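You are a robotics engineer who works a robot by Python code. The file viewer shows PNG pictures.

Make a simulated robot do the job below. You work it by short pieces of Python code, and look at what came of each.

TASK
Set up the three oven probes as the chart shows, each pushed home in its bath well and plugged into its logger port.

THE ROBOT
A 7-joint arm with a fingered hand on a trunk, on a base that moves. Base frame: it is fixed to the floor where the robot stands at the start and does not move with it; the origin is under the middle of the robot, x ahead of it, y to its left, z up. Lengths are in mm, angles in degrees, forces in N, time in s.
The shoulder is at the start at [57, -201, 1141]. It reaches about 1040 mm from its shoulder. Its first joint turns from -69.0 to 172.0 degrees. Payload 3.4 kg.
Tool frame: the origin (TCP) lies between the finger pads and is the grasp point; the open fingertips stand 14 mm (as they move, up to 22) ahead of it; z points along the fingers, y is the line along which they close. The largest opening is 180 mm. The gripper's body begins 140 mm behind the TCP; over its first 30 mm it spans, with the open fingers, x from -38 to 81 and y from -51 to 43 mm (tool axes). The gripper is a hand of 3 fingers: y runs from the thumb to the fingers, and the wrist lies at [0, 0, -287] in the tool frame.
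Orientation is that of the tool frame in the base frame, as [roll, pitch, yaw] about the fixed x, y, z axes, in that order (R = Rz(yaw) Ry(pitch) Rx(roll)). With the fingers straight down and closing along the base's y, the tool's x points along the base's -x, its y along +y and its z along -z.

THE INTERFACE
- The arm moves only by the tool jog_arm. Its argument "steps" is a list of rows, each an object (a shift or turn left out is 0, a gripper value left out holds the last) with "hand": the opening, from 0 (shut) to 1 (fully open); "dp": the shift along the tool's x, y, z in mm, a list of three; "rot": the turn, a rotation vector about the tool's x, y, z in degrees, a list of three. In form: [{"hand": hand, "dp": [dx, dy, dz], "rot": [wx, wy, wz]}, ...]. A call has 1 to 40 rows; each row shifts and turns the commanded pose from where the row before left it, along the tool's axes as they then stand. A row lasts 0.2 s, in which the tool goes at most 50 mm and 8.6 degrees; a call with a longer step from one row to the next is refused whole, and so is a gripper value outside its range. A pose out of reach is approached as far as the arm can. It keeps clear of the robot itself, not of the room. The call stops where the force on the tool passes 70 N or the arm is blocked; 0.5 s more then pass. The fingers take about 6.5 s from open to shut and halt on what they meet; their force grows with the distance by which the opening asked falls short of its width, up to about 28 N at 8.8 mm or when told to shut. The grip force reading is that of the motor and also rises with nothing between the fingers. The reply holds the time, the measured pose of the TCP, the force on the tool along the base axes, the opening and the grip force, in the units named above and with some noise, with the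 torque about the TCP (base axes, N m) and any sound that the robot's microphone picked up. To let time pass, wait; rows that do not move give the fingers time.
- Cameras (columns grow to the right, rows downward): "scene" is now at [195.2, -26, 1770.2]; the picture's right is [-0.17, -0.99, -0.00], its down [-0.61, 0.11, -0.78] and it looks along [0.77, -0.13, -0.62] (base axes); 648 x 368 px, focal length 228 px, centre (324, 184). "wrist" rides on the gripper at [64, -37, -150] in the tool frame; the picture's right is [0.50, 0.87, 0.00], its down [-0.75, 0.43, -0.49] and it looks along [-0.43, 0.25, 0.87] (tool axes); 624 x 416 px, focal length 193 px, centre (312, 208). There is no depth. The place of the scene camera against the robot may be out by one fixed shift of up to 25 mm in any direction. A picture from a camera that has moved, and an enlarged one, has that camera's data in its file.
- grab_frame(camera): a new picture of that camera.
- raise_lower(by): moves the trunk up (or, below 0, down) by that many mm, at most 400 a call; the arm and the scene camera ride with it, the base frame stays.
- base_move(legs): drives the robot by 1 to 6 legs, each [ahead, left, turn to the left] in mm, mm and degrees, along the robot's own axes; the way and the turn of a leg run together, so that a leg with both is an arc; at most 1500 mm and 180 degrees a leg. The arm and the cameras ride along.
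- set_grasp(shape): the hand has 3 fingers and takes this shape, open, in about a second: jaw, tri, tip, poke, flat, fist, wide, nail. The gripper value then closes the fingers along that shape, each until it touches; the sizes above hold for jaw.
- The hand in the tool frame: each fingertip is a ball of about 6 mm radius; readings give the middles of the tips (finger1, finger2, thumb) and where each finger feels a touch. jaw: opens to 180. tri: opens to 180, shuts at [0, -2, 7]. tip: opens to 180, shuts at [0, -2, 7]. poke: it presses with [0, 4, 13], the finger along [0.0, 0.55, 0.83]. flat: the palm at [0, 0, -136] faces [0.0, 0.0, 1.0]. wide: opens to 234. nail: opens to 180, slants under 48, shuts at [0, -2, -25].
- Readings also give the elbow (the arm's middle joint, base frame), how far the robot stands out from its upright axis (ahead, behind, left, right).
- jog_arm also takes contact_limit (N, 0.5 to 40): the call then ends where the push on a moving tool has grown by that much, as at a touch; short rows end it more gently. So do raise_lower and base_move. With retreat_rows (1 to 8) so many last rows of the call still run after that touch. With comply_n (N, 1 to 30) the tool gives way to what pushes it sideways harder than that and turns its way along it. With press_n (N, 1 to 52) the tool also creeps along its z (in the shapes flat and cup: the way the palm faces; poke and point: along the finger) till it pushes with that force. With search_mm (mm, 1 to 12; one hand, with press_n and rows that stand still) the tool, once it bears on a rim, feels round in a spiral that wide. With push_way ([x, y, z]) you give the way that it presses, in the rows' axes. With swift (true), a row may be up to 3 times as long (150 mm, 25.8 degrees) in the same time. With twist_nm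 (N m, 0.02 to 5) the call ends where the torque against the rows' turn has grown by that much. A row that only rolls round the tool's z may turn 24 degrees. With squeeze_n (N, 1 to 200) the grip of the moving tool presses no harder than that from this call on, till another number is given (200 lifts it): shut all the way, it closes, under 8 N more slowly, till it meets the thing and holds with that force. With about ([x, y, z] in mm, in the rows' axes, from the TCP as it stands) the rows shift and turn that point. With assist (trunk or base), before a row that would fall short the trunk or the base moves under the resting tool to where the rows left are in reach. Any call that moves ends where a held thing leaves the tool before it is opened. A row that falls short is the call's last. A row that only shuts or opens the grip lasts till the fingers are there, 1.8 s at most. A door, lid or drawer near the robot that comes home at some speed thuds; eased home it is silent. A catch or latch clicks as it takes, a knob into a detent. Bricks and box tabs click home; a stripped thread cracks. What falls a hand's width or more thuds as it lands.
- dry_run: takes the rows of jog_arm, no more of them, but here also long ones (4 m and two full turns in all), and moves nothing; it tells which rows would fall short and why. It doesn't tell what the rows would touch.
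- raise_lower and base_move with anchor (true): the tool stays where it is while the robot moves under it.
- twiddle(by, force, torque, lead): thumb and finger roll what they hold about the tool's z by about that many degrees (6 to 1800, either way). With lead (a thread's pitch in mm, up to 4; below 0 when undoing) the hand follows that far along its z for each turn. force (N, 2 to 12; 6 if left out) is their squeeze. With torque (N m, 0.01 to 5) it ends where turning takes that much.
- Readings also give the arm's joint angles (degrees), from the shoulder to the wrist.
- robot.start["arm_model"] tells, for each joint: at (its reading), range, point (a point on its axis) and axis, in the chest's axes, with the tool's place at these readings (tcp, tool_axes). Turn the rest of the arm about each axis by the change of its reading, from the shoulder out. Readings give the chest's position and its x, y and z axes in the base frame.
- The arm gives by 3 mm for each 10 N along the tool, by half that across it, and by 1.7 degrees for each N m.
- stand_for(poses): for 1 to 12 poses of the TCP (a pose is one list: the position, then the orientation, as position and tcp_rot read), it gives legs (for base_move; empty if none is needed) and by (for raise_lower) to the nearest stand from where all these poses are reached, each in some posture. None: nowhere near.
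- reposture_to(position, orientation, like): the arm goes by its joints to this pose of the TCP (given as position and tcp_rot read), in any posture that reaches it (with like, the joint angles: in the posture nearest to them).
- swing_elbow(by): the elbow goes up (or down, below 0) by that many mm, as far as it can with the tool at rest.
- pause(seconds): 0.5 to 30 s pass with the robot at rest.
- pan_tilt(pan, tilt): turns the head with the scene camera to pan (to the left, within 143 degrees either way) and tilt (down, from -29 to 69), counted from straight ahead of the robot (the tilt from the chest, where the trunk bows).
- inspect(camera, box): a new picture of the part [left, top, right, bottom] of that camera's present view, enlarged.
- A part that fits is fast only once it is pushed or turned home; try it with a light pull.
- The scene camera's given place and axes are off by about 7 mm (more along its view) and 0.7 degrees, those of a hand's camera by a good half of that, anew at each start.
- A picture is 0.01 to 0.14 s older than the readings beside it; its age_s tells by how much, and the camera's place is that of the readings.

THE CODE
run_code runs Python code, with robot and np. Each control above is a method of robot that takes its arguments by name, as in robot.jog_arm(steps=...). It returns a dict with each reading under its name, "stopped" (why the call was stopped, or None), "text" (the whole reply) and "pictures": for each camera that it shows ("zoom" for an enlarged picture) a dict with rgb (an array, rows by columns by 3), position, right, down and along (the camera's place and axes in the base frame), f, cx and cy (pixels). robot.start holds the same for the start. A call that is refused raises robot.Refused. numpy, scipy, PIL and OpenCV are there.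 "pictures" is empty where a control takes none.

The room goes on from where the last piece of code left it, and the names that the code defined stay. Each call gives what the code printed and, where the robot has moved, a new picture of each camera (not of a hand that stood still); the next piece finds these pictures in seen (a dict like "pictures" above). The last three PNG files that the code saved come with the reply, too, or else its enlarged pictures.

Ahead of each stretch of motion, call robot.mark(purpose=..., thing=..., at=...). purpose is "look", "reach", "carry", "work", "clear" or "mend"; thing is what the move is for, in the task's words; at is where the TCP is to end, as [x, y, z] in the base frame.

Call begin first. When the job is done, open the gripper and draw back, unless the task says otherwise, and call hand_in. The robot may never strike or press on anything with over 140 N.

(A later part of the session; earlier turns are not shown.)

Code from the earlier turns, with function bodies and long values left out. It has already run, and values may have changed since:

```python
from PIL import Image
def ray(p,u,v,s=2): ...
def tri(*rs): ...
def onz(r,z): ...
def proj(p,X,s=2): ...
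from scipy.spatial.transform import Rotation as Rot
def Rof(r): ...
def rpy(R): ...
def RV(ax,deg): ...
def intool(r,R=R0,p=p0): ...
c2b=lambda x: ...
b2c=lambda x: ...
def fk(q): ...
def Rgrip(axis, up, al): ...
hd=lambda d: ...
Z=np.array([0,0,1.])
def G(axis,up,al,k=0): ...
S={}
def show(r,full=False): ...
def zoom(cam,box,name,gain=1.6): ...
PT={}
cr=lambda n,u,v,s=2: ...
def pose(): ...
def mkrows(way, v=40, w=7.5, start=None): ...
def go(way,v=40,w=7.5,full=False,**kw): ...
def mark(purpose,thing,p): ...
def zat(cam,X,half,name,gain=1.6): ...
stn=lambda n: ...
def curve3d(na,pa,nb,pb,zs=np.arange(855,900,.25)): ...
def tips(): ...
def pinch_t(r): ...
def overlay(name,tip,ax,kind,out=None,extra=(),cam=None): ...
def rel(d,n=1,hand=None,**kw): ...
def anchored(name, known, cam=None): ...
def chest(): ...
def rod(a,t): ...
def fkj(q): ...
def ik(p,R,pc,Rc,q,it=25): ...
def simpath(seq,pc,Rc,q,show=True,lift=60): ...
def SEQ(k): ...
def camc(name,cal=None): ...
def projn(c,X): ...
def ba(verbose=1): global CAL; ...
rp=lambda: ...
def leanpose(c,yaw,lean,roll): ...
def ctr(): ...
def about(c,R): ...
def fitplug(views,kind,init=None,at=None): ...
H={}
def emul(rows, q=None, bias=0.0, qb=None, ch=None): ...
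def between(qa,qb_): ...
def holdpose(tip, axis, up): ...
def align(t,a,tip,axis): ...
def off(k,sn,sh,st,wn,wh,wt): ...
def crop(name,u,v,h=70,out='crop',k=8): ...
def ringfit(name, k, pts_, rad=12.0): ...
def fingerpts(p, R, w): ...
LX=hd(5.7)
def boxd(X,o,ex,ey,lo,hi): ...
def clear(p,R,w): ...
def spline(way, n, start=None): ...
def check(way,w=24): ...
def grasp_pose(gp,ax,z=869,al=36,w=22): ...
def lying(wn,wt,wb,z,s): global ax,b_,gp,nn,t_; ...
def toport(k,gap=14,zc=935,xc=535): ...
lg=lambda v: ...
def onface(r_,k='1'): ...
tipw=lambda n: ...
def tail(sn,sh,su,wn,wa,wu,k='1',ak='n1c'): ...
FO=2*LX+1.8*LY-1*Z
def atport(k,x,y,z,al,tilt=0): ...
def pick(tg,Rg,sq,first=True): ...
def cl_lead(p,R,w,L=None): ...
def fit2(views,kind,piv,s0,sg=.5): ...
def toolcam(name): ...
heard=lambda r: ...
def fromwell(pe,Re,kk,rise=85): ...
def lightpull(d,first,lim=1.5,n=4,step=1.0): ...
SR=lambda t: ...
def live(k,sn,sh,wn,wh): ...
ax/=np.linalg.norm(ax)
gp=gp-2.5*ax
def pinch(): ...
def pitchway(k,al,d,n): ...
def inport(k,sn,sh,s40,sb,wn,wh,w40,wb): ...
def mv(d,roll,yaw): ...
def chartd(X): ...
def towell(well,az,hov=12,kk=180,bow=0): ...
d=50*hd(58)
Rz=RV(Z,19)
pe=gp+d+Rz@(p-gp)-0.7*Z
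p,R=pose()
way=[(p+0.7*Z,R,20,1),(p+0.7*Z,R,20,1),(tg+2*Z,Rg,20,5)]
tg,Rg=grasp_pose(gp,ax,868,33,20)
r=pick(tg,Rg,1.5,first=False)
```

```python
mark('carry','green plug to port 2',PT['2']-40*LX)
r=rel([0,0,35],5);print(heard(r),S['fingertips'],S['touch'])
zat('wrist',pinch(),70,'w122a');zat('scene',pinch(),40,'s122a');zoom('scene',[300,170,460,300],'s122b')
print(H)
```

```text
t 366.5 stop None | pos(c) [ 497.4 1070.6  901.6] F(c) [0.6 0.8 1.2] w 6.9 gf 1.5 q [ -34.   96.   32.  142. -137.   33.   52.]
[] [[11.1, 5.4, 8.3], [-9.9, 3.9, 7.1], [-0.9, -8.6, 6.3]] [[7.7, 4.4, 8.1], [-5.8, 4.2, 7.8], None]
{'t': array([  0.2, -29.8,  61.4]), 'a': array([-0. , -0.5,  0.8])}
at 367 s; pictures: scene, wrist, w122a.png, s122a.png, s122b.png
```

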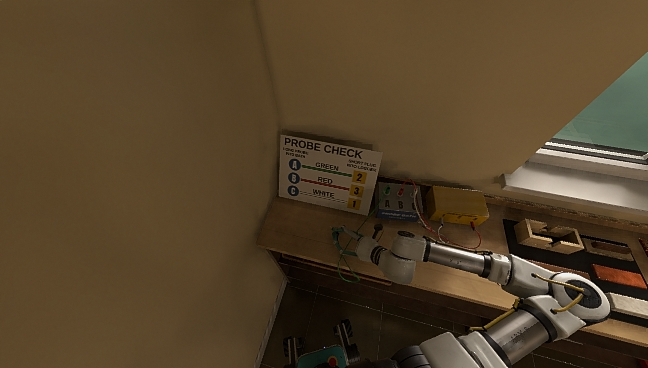

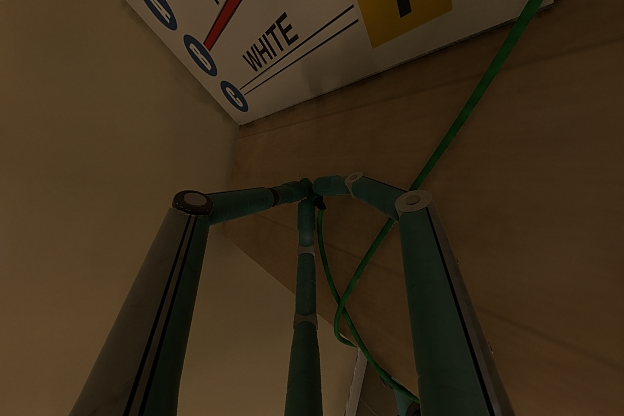

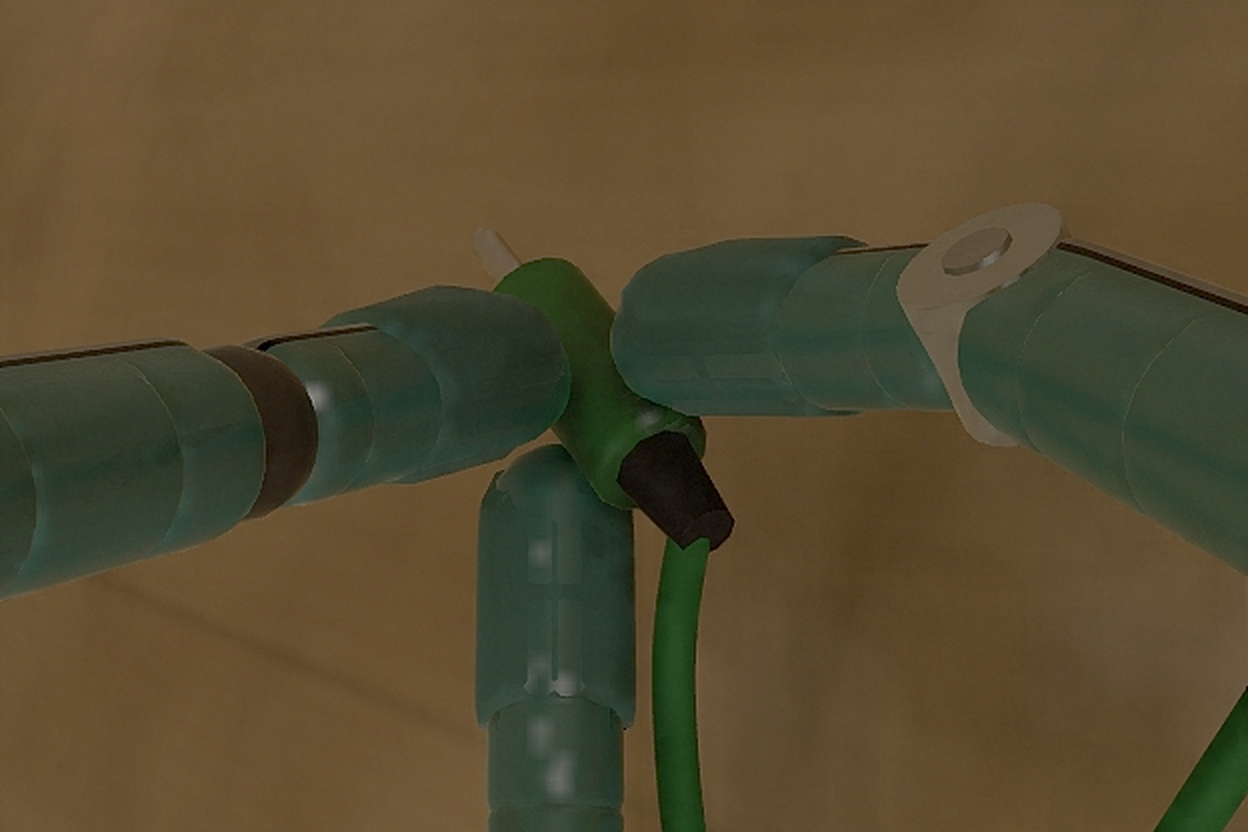

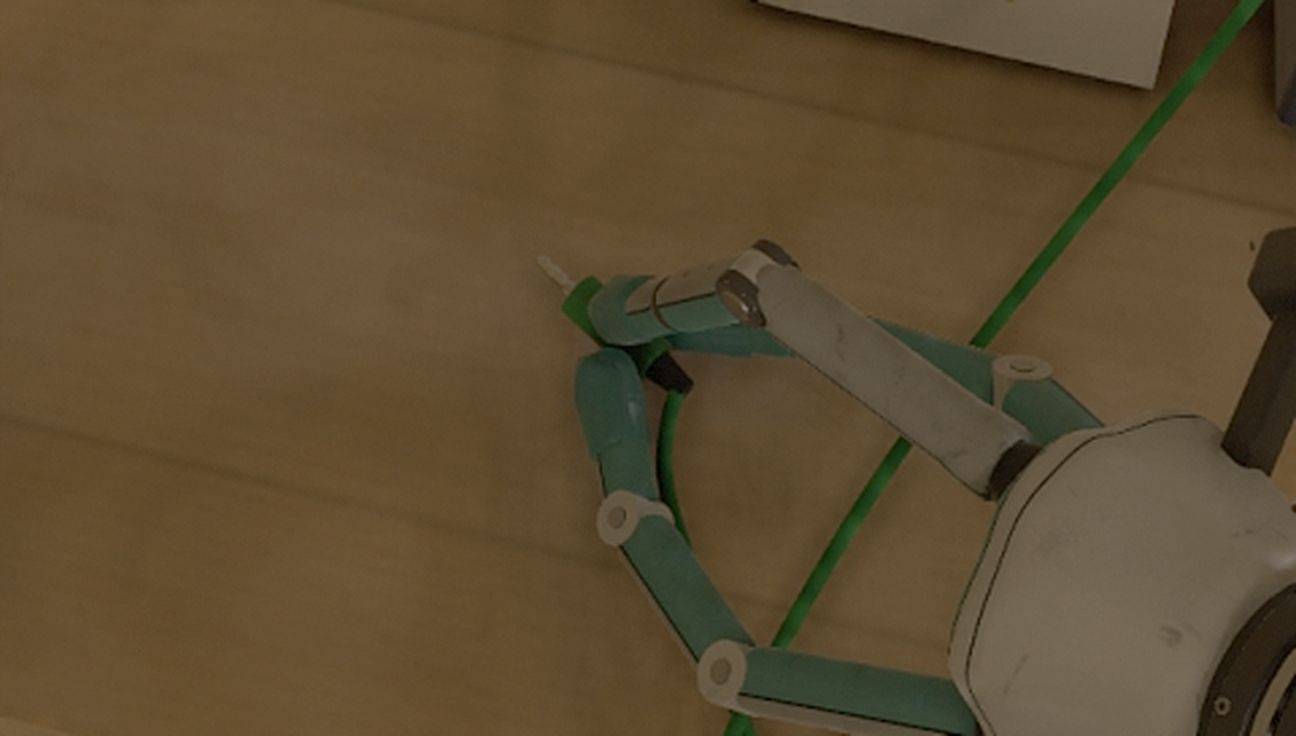

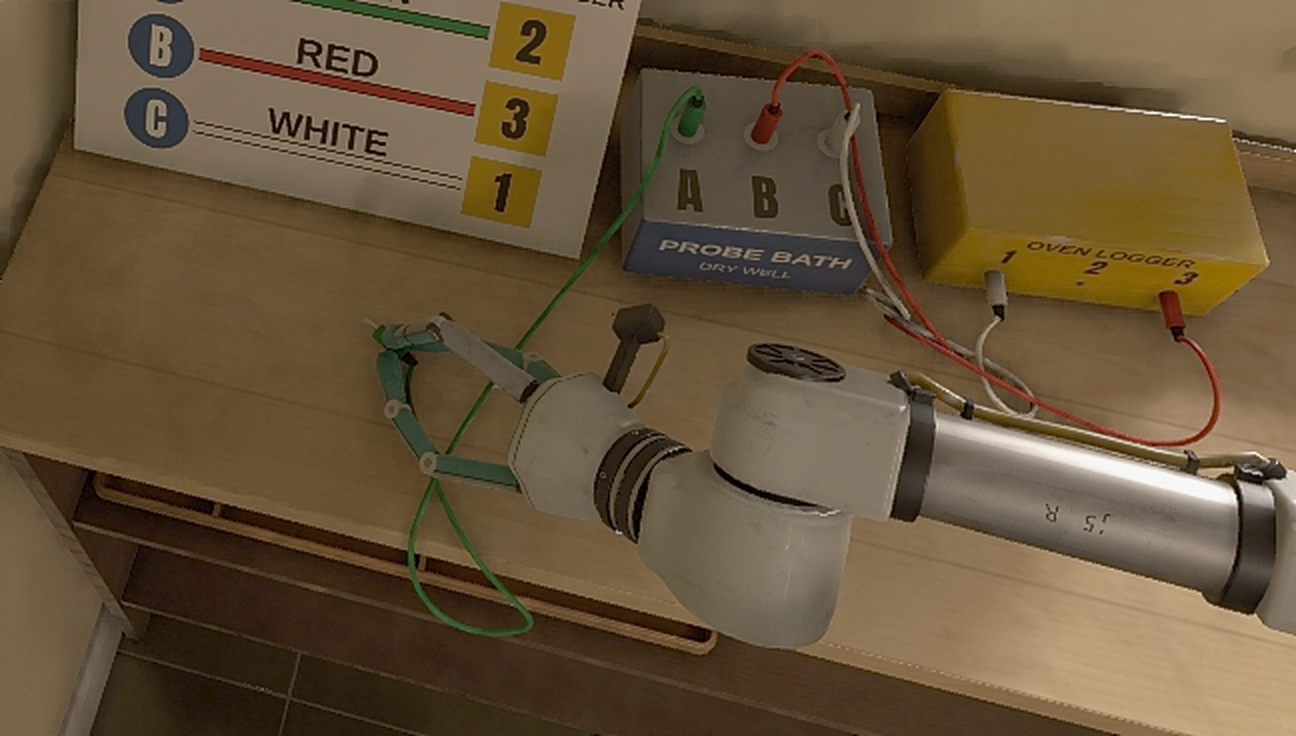

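```python
H['t'],H['a']=np.array([0,-13,35.]),np.array([0,-.54,.84])
cs=dict(camc('s122a'));cs['position']=cs['position']+np.array([-4.5,0,0])
cw=camc('w122a')
fitplug([(cs,{0:(540,259),'b':(689,391)}),(cw,{0:(483,235),'b':(709,531)})],'S')
for s0 in (31,32,33,34): fit2([(cw,{0:(483,235),'b':(709,531)})],'S',np.array([.7,4.4,7.8]),s0)
fit2([(cw,{0:(483,235),'b':(709,531)})],'S',np.array([.7,4.4,7.8]),32.5)
for xc in (520,535,550):
    way=toport('2',gap=12,zc=945,xc=xc);print(xc);check(way,10)
```

```text
tip [ 516.4 1105.   890.3] axis [0.516, 0.856, -0.018] | tool: tip [ -1.4 -11.6  39.2] alpha 31.5 side 0.2 s 37.7 at [-1.5  8.1  7. ] res 2.8
tip [ 515.7 1101.   893. ] axis [0.506, 0.861, -0.04] tool tip [  0.1 -11.8  34.6] alpha 30.2 side -0.5 piv [0.3 3.8 7.8] res 1.3
tip [ 515.8 1101.6  892.7] axis [0.507, 0.861, -0.038] tool tip [ -0.1 -11.8  35.2] alpha 30.3 side -0.4 piv [0.1 4.3 7.6] res 1.2
tip [ 515.9 1102.1  892.3] axis [0.507, 0.861, -0.037] tool tip [ -0.3 -11.8  35.8] alpha 30.4 side -0.4 piv [-0.1  4.9  7.3] res 1.6
tip [ 516.  1102.6  892. ] axis [0.508, 0.861, -0.036] tool tip [ -0.5 -11.8  36.4] alpha 30.4 side -0.4 piv [-0.3  5.4  7.1] res 2.0
tip [ 515.9 1101.8  892.5] axis [0.507, 0.861, -0.038] tool tip [ -0.2 -11.8  35.5] alpha 30.3 side -0.4 piv [0.  4.6 7.5] res 1.4
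520
21 rows {'chart': 99.6, 'bath': 77.7, 'logger': 29.0, 'top': 22.0} (array([ -45.,   33.,   70.,  124., -117.,   50.,    2.]), 185, array([ 26., 512., 942.]), np.float64(2.2)) every row is in reach
535
21 rows {'chart': 95.6, 'bath': 65.8, 'logger': 29.0, 'top': 22.0} (array([ -44.,   33.,   70.,  124., -117.,   50.,    2.]), 185, array([ 26., 513., 941.]), np.float64(0.0)) every row is in reach
550
21 rows {'chart': 87.0, 'bath': 54.1, 'logger': 29.0, 'top': 22.0} (array([ -44.,   33.,   70.,  124., -117.,   50.,    2.]), 185, array([ 27., 513., 940.]), np.float64(0.0)) every row is in reach
at 367 s; pictures: scene, wrist
```

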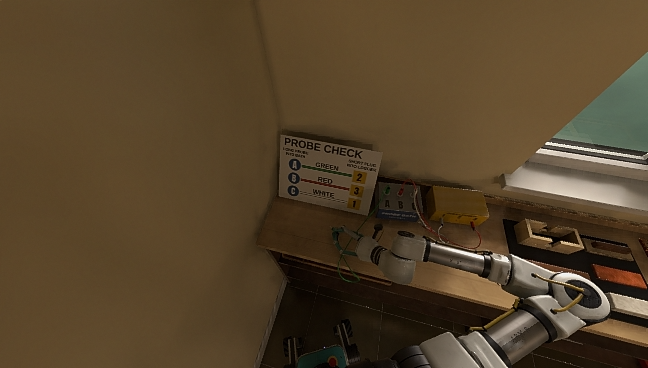

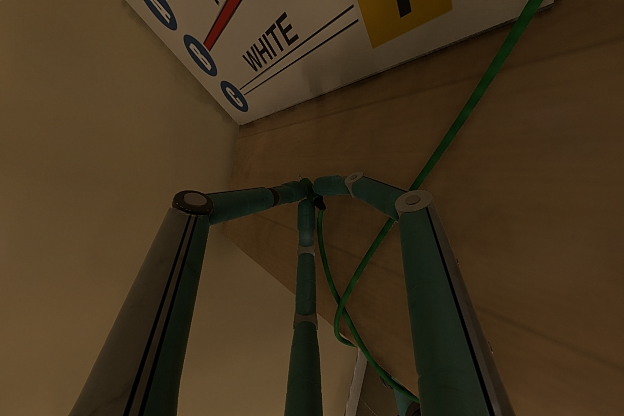

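```python
way=toport('2',gap=12,zc=945,xc=530)
mark('carry','green plug to port 2',way[-1][0])
n1=13;print([w[0].round() for w in way])
r=go(way[:n1],v=49,w=8.55);print(heard(r),S['fingertips'],S['touch'],b2c(S['elbow']))
zat('wrist',pinch(),70,'w123a');zoom('scene',[300,170,500,320],'s123b')
```

```text
[array([ 503., 1048.,  911.]), array([ 508., 1025.,  920.]), array([ 512., 1002.,  928.]), array([516., 979., 934.]), array([519., 955., 937.]), array([521., 931., 939.]), array([523., 907., 941.]), array([524., 882., 942.]), array([526., 858., 944.]), array([527., 833., 944.]), array([529., 809., 945.]), array([531., 784., 945.]), array([534., 758., 944.]), array([537., 731., 943.]), array([540., 704., 941.]), array([545., 680., 938.]), array([550., 659., 935.]), array([558., 642., 932.]), array([572., 629., 924.]), array([594., 618., 912.]), array([618., 610., 898.])]
t 370.7 stop None | pos(c) [533.  760.1 946.7] F(c) [-0.2 -0.6  0.8] w 6.9 gf 2.0 q [ -47.   34.   74.  139. -104.   56.   -4.]
[] [[11.1, 5.4, 8.3], [-9.9, 3.9, 7.1], [-0.9, -8.6, 6.3]] [[7.0, 6.1, 7.7], [-4.9, 4.4, 7.6], None] [ 18.9 507.  959.5]
at 371 s; pictures: scene, wrist, w123a.png, s123b.png
```

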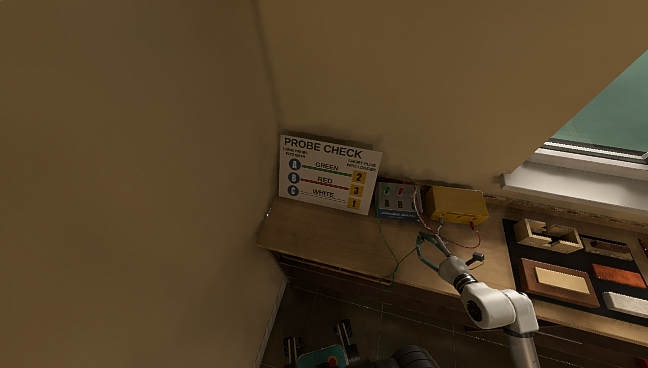

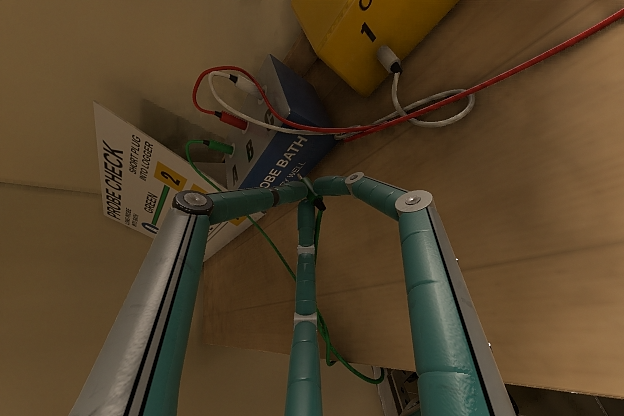

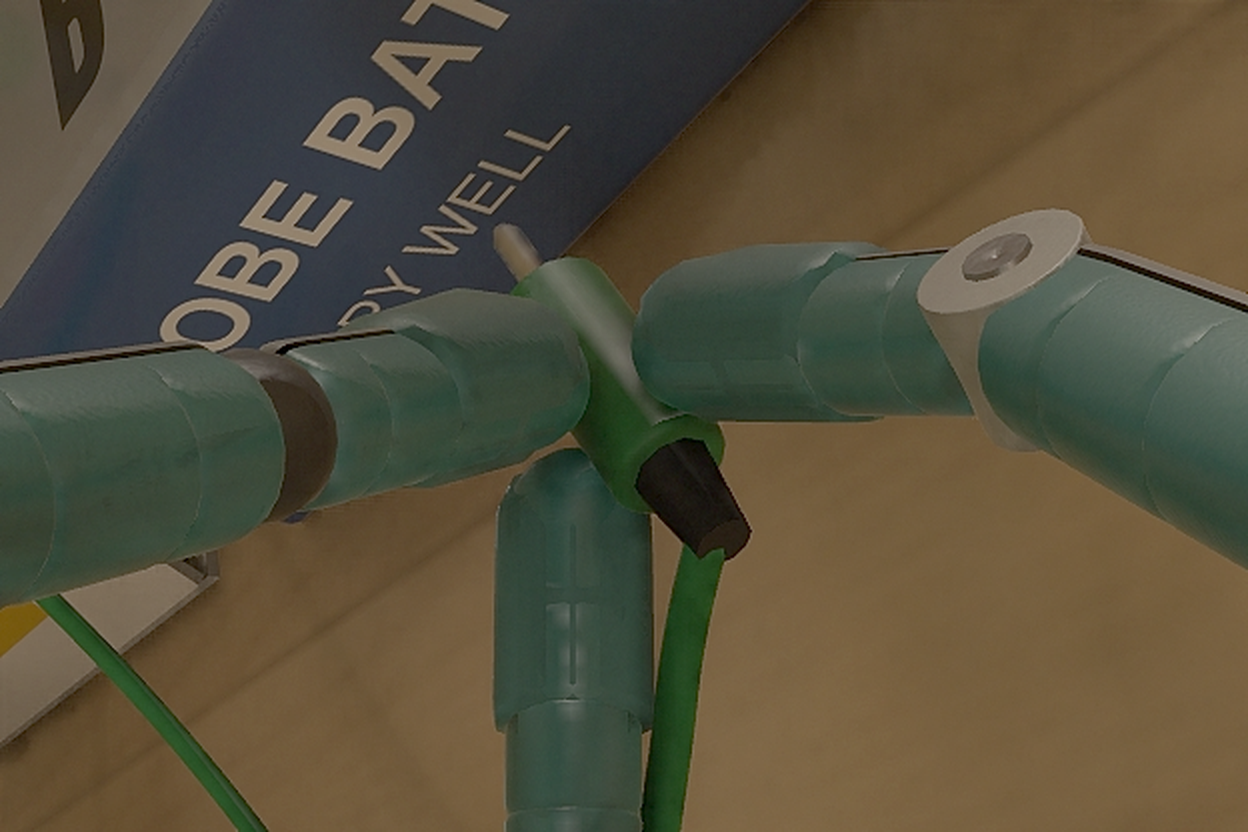

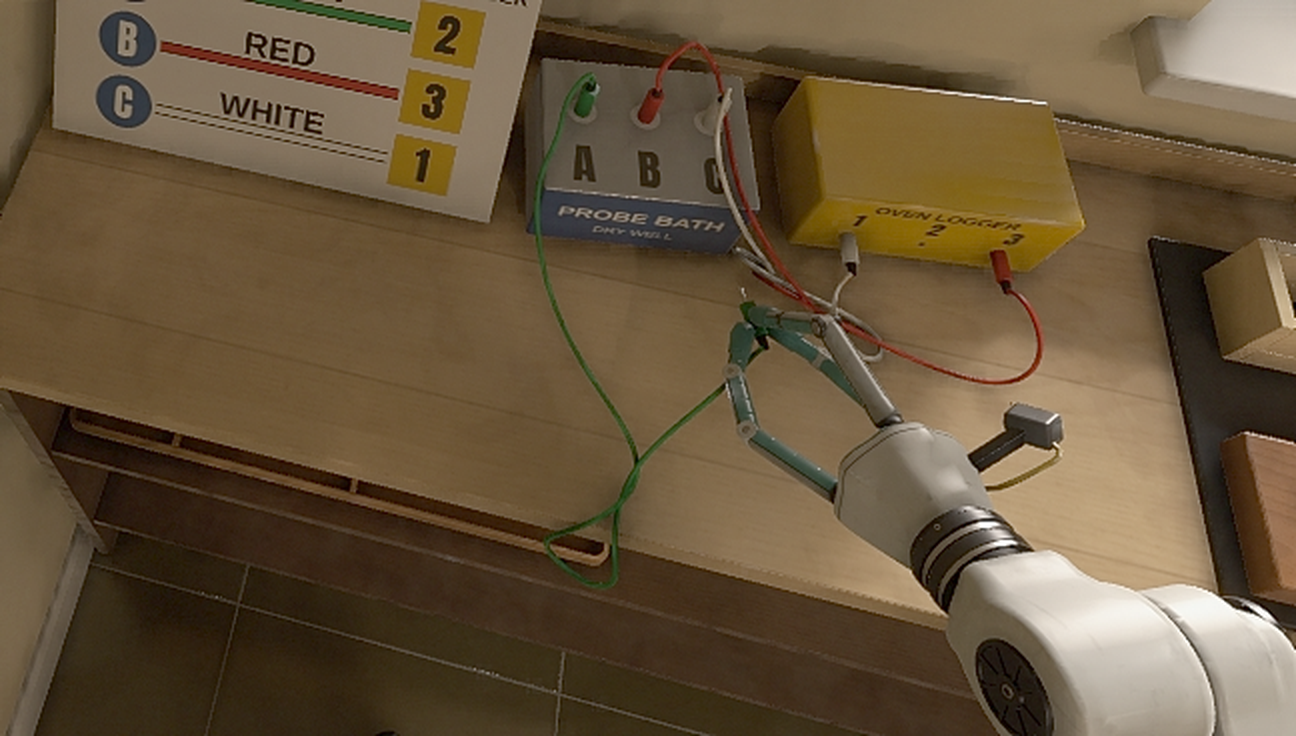

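```python
zoom('scene',[365,255,420,295],'s124a');zoom('wrist',[300,310,440,410],'w124a');zoom('wrist',[330,0,624,196],'w124b')
rest=way[n1:];check(rest,10)
pa,Ra=atport('2',-26,0.2,1.5,14);pb,Rb=atport('2',-12,0.2,0.3,14)
check(rest+[(pa,Ra,None),(pb,Rb,None)],10)
print(fingerpts(pa,Ra,10)[:, [0,7,15,23]].round())
```

```text
8 rows {'chart': 241.2, 'bath': 77.4, 'logger': 29.0, 'top': 22.0} (array([ -42.,   34.,   70.,  123., -118.,   51.,    1.]), 184, array([ 33., 515., 933.]), np.float64(0.0)) every row is in reach
11 rows {'chart': 241.2, 'bath': 77.4, 'logger': -0.7, 'top': 13.1} (array([ -37.,   27.,   59.,  118., -116.,   27.,  -13.]), 107, array([ 18., 552., 891.]), np.float64(0.0)) every row is in reach
[[[642. 605. 886.]
  [614. 584. 882.]
  [567. 559. 883.]
  [499. 572. 911.]]

 [[640. 624. 886.]
  [609. 639. 882.]
  [557. 654. 883.]
  [494. 627. 911.]]

 [[645. 614. 902.]
  [623. 612. 929.]
  [582. 608. 963.]
  [508. 601. 958.]]]
at 371 s; pictures: scene, wrist, s124a.png, w124a.png, w124b.png
```

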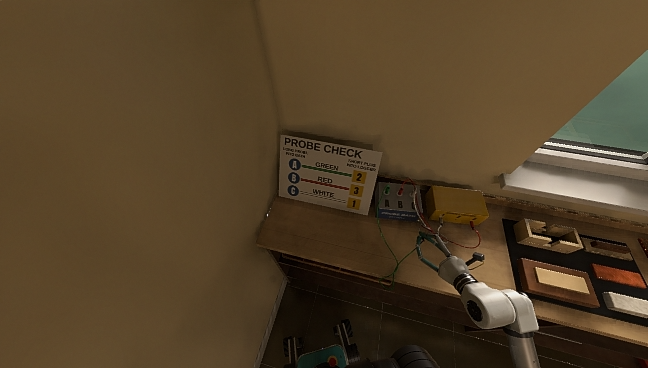

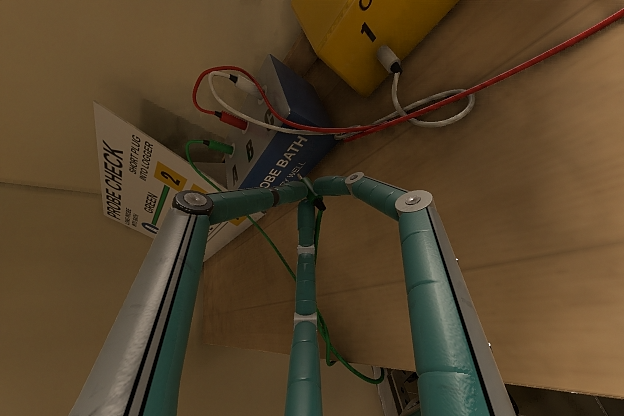

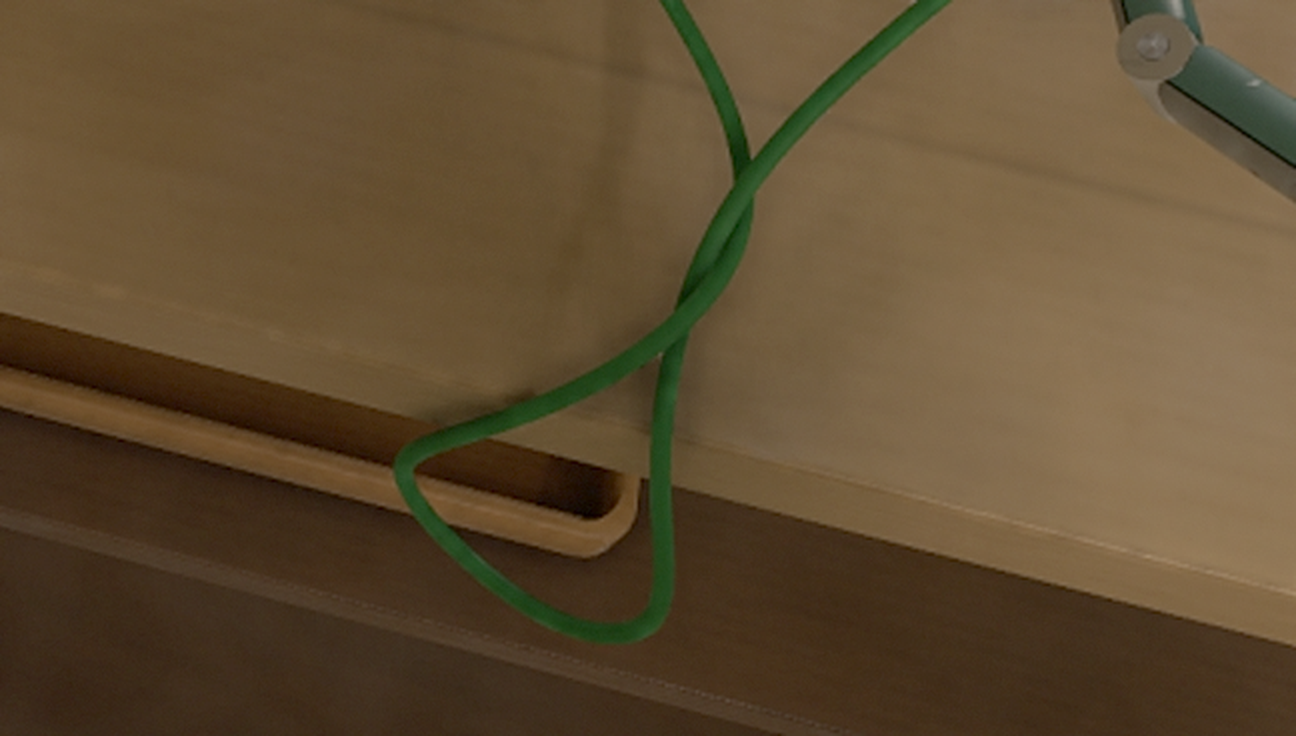

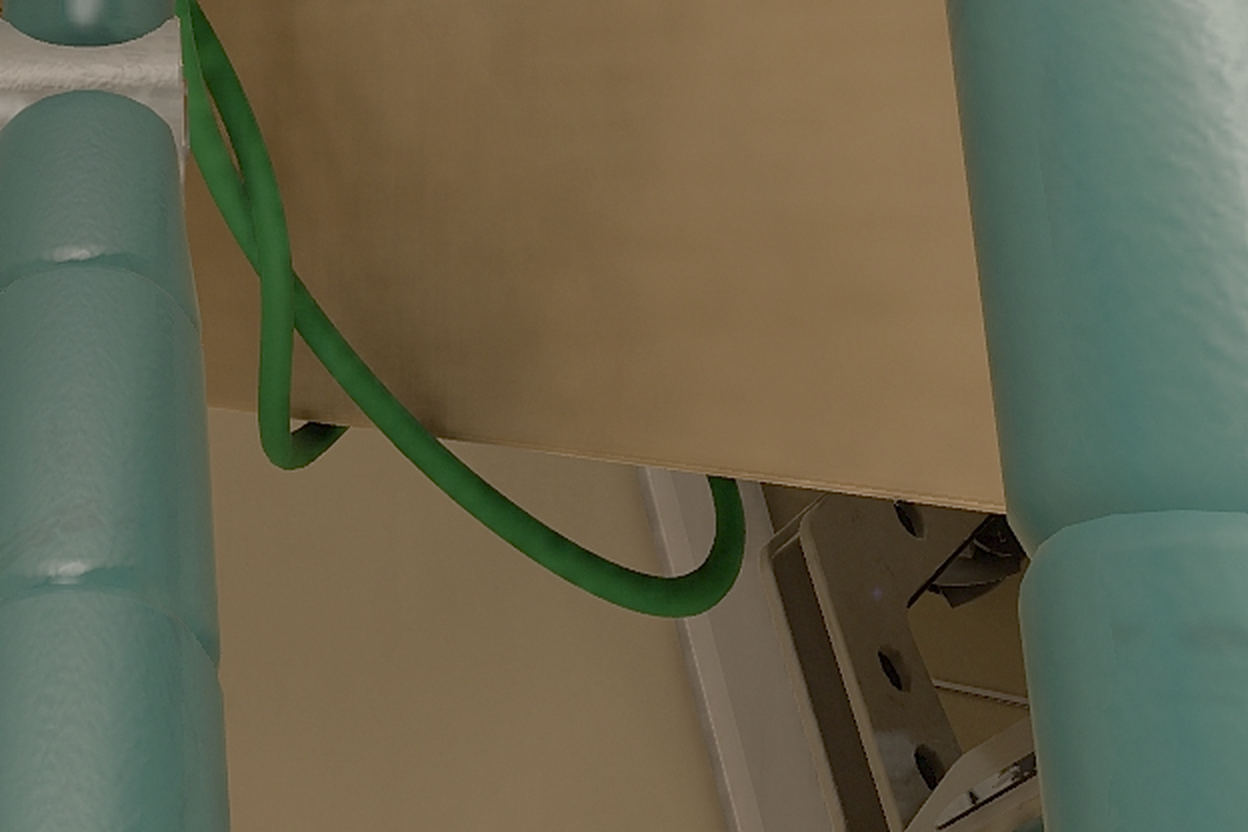

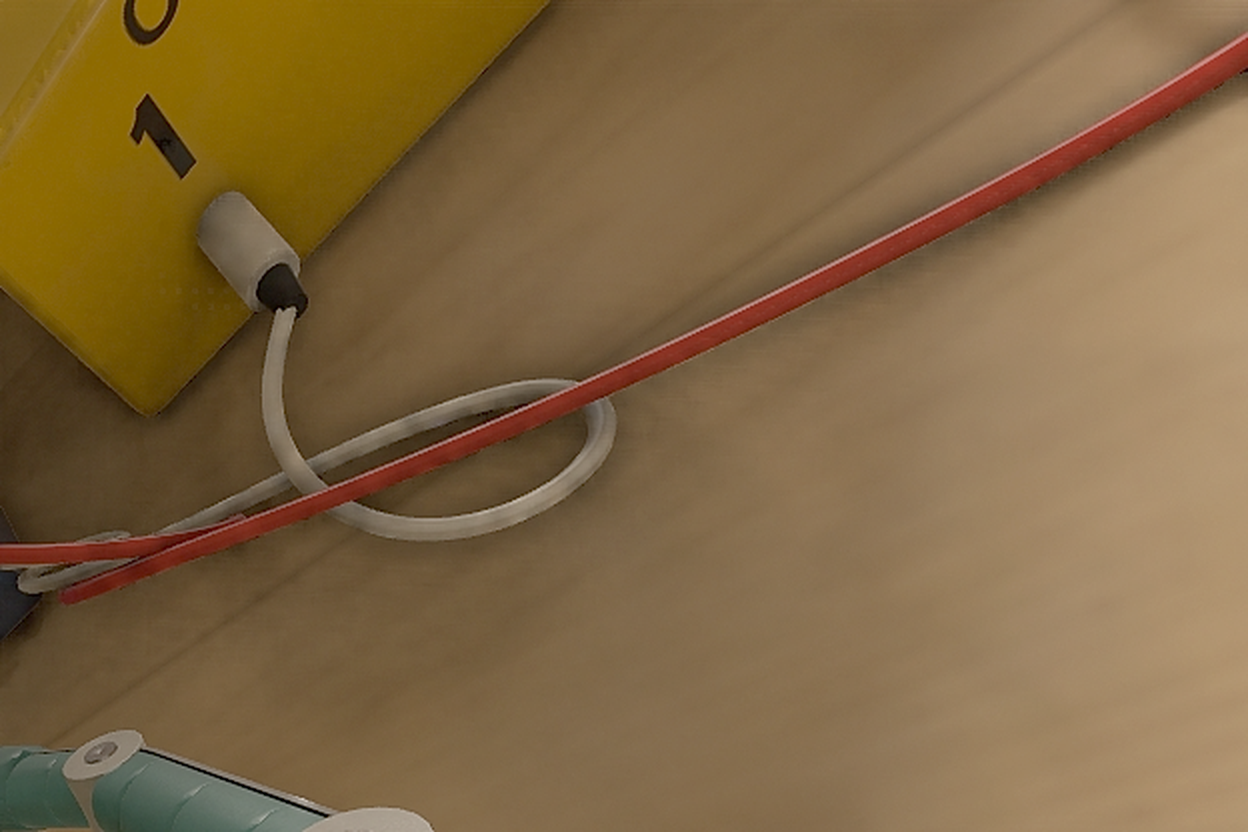

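```python
r=go(rest,v=49,w=8.55);print(heard(r),S['fingertips'],S['touch'],b2c(S['elbow']))
zoom('scene',[300,170,500,320],'s125b');zat('wrist',PT['2']-25*LX,55,'w125a');zat('scene',PT['2']-25*LX,22,'s125a')
```

```text
t 372.8 stop None | pos(c) [617.4 609.7 898.1] F(c) [-0.1 -0.3 -0.5] w 6.9 gf 1.6 q [ -41.   34.   70.  123. -118.   52.    1.]
[] [[11.1, 5.4, 8.3], [-9.9, 3.9, 7.1], [-0.9, -8.6, 6.3]] [[6.6, 6.6, 8.5], [-4.9, 4.1, 7.7], None] [ 36.  516.5 930.4]
at 373 s; pictures: scene, wrist, s125b.png, w125a.png, s125a.png
```

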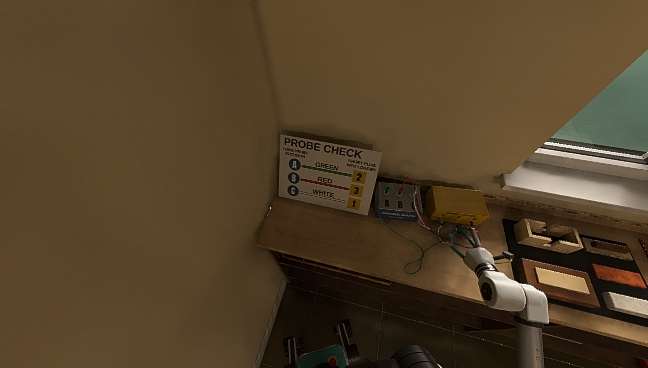

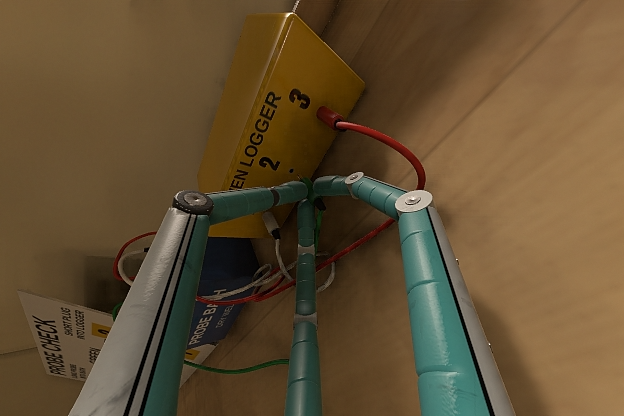

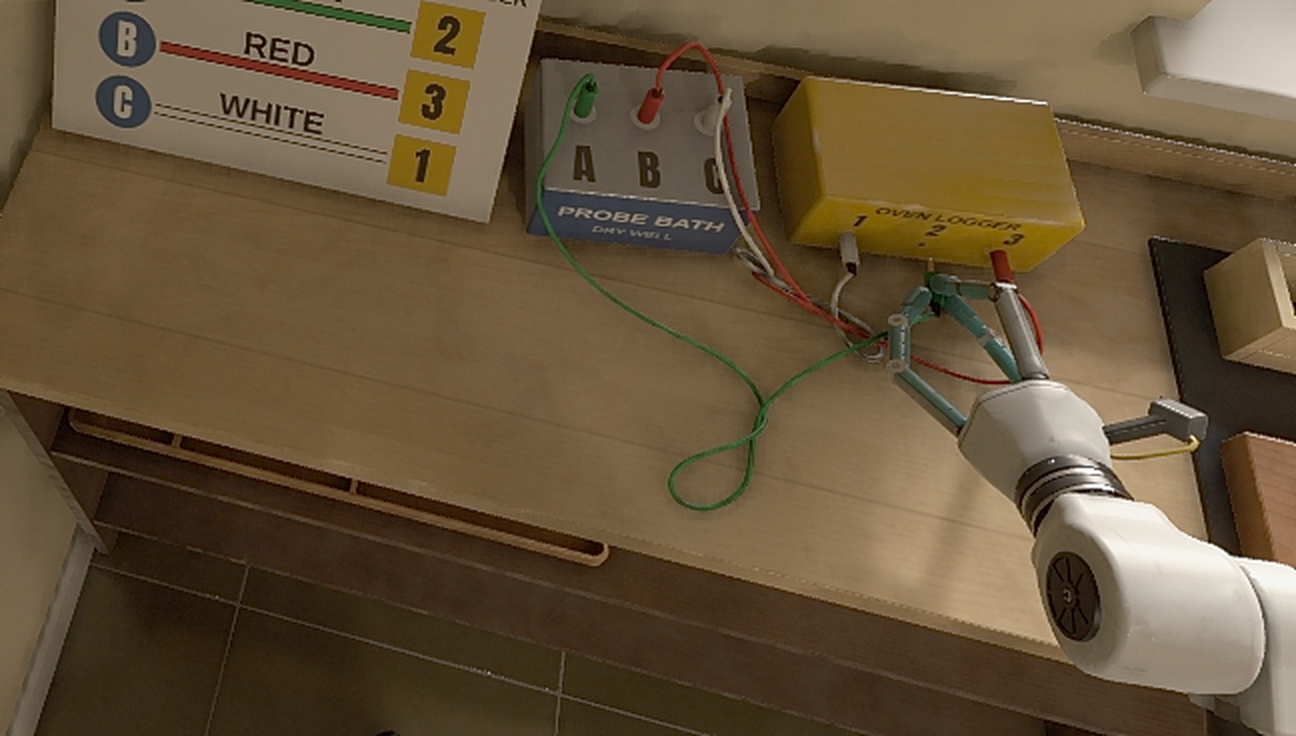

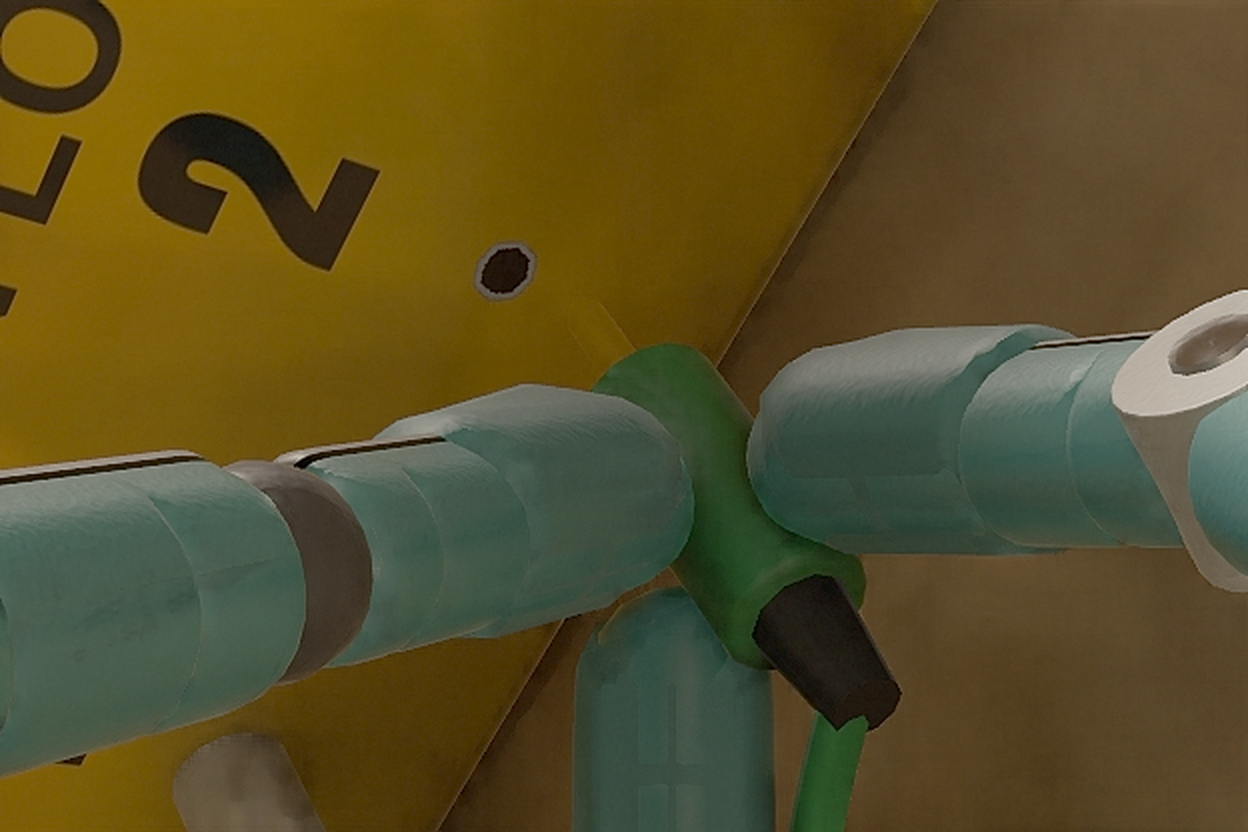

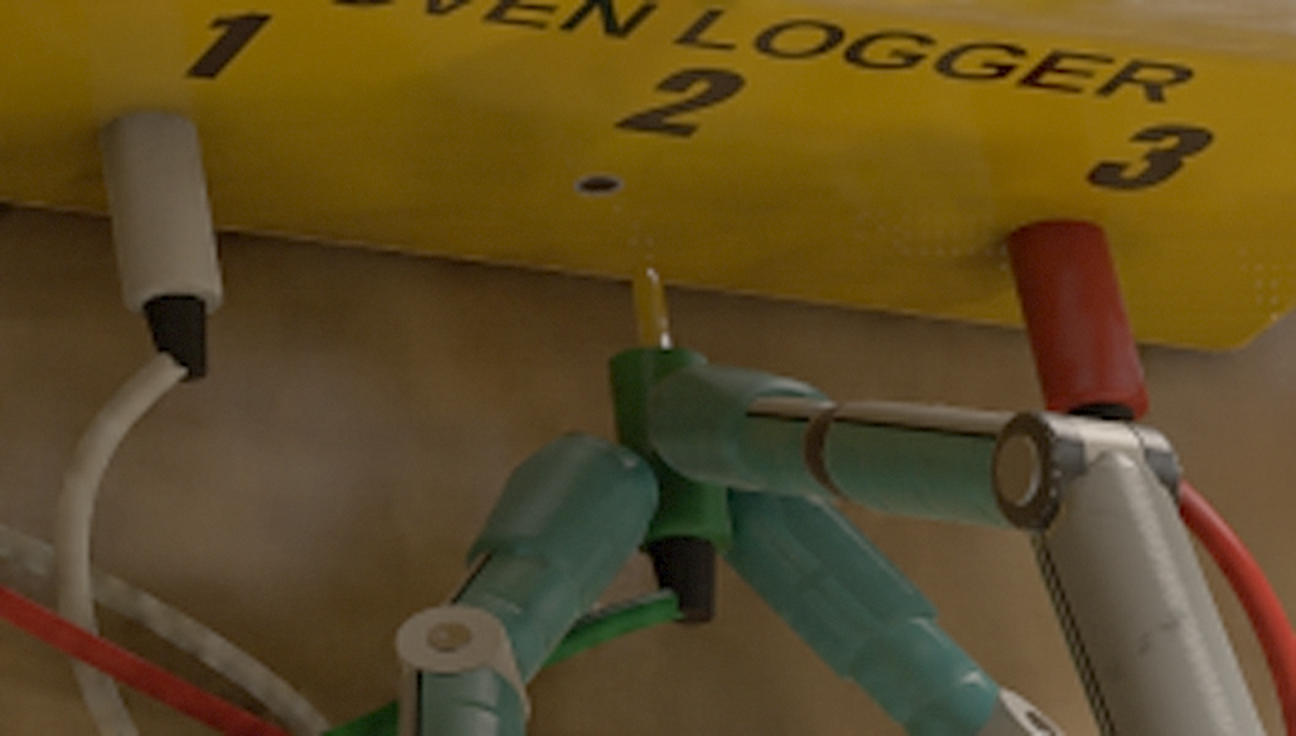

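```python
cs,cw,x=live('2','s125a',(598,185),'w125a',(505,271))
t_,a_=fitplug([(cs,{0:(644,268),'b':(694,614)}),(cw,{0:(583,308),'b':(866,706)})],'S')
print(lg(t_-x),np.round(lg(a_),3).tolist())
pn,Rn=align(t_,a_,x-2.5*LX,LX);print(lg(pn-pose()[0]),np.degrees(Rot.from_matrix(Rn@pose()[1].T).as_rotvec()))
im=np.array(Image.open('w125a.png').crop((440,200,740,400))).astype(float);im=np.clip((im-im.mean((0,1)))*4+128,0,255).astype(np.uint8);Image.fromarray(im).resize((1200,800),Image.LANCZOS).save('t.png')
```

```text
port live [ 2.3  1.6 -1.5] [0.4, 0.4]
tip [656.1 611.2 889.1] axis [0.998, 0.05, 0.036] | tool: tip [  1.9 -11.8  37.9] alpha 32.5 side 2.3 s 36.6 at [0.5 7.8 7. ] res 1.6
[-12.8  -3.9   0.1] [0.998, -0.049, 0.036]
[10.6  2.   1.3] [-0.2  2.1  2.8]
at 373 s; pictures: t.png
```

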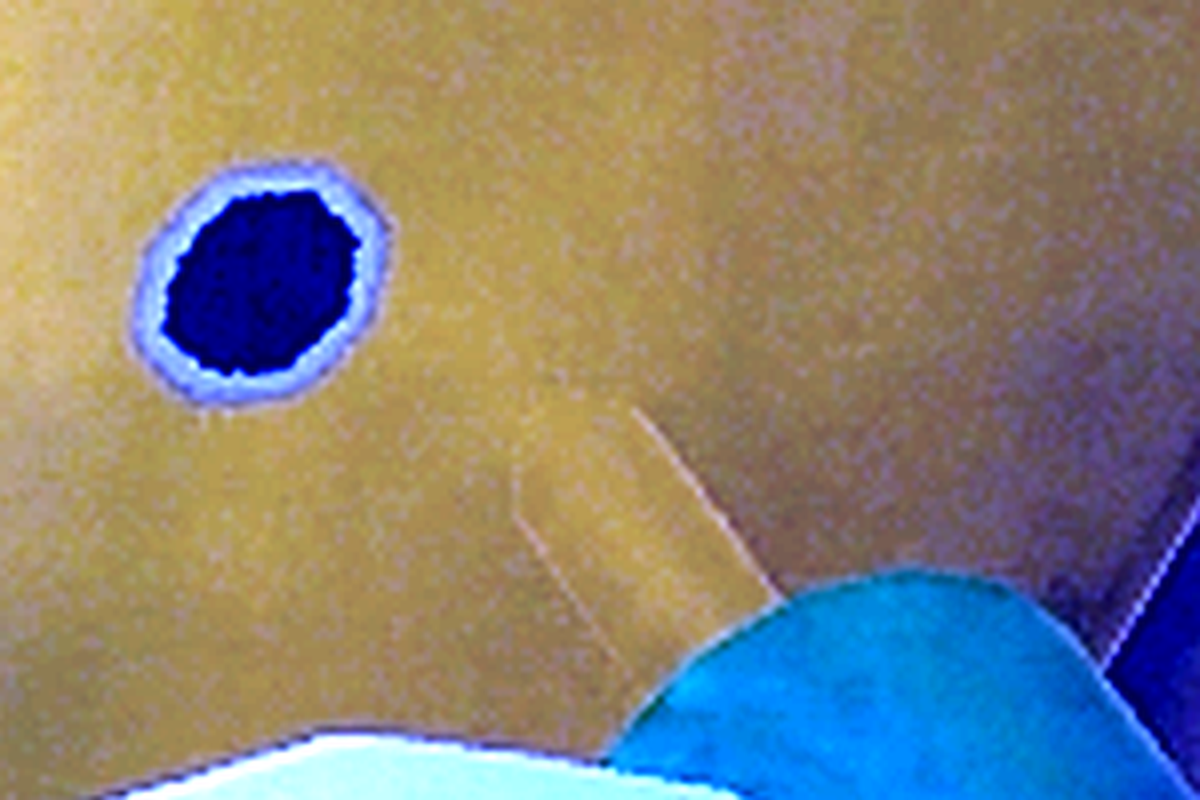

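```python
t_,a_=fitplug([(cs,{0:(644,268),'b':(694,614)}),(cw,{0:(580,309),'b':(866,706)})],'S')
pn,Rn=align(t_,a_,x-2.5*LX,LX)
mark('carry','green plug to port 2',pn)
r=go([(pn,Rn,None,3),(pn,Rn,None,1)]);print(heard(r),S['touch'],lg(pinch()-PT['2']-FO))
zat('wrist',PT['2']-15*LX,40,'w126a');zat('scene',PT['2']-15*LX,18,'s126a')
u,v=proj(camc('w126a'),x);box=(int(u-150),int(v-100),int(u+150),int(v+100));print(box)
im=np.array(Image.open('w126a.png').crop(box)).astype(float);im=np.clip((im-im.mean((0,1)))*3+128,0,255).astype(np.uint8);Image.fromarray(im).resize((1200,800),Image.LANCZOS).save('t.png')
```

```text
tip [656.  611.4 889.4] axis [0.998, 0.053, 0.041] | tool: tip [  1.8 -12.   37.7] alpha 32.7 side 2.2 s 36.5 at [0.4 7.7 7. ] res 1.6
t 374.0 stop None | pos(c) [628.7 611.9 899.4] F(c) [0.3 0.6 0.1] w 6.9 gf 0.9 q [ -42.   38.   70.  120. -114.   53.   -1.]
[] [[7.4, 6.5, 8.0], [-4.8, 4.2, 8.1], None] [-36.3  -0.6   1.7]
(361, 175, 661, 375)
at 374 s; pictures: scene, wrist, w126a.png, s126a.png, t.png
```

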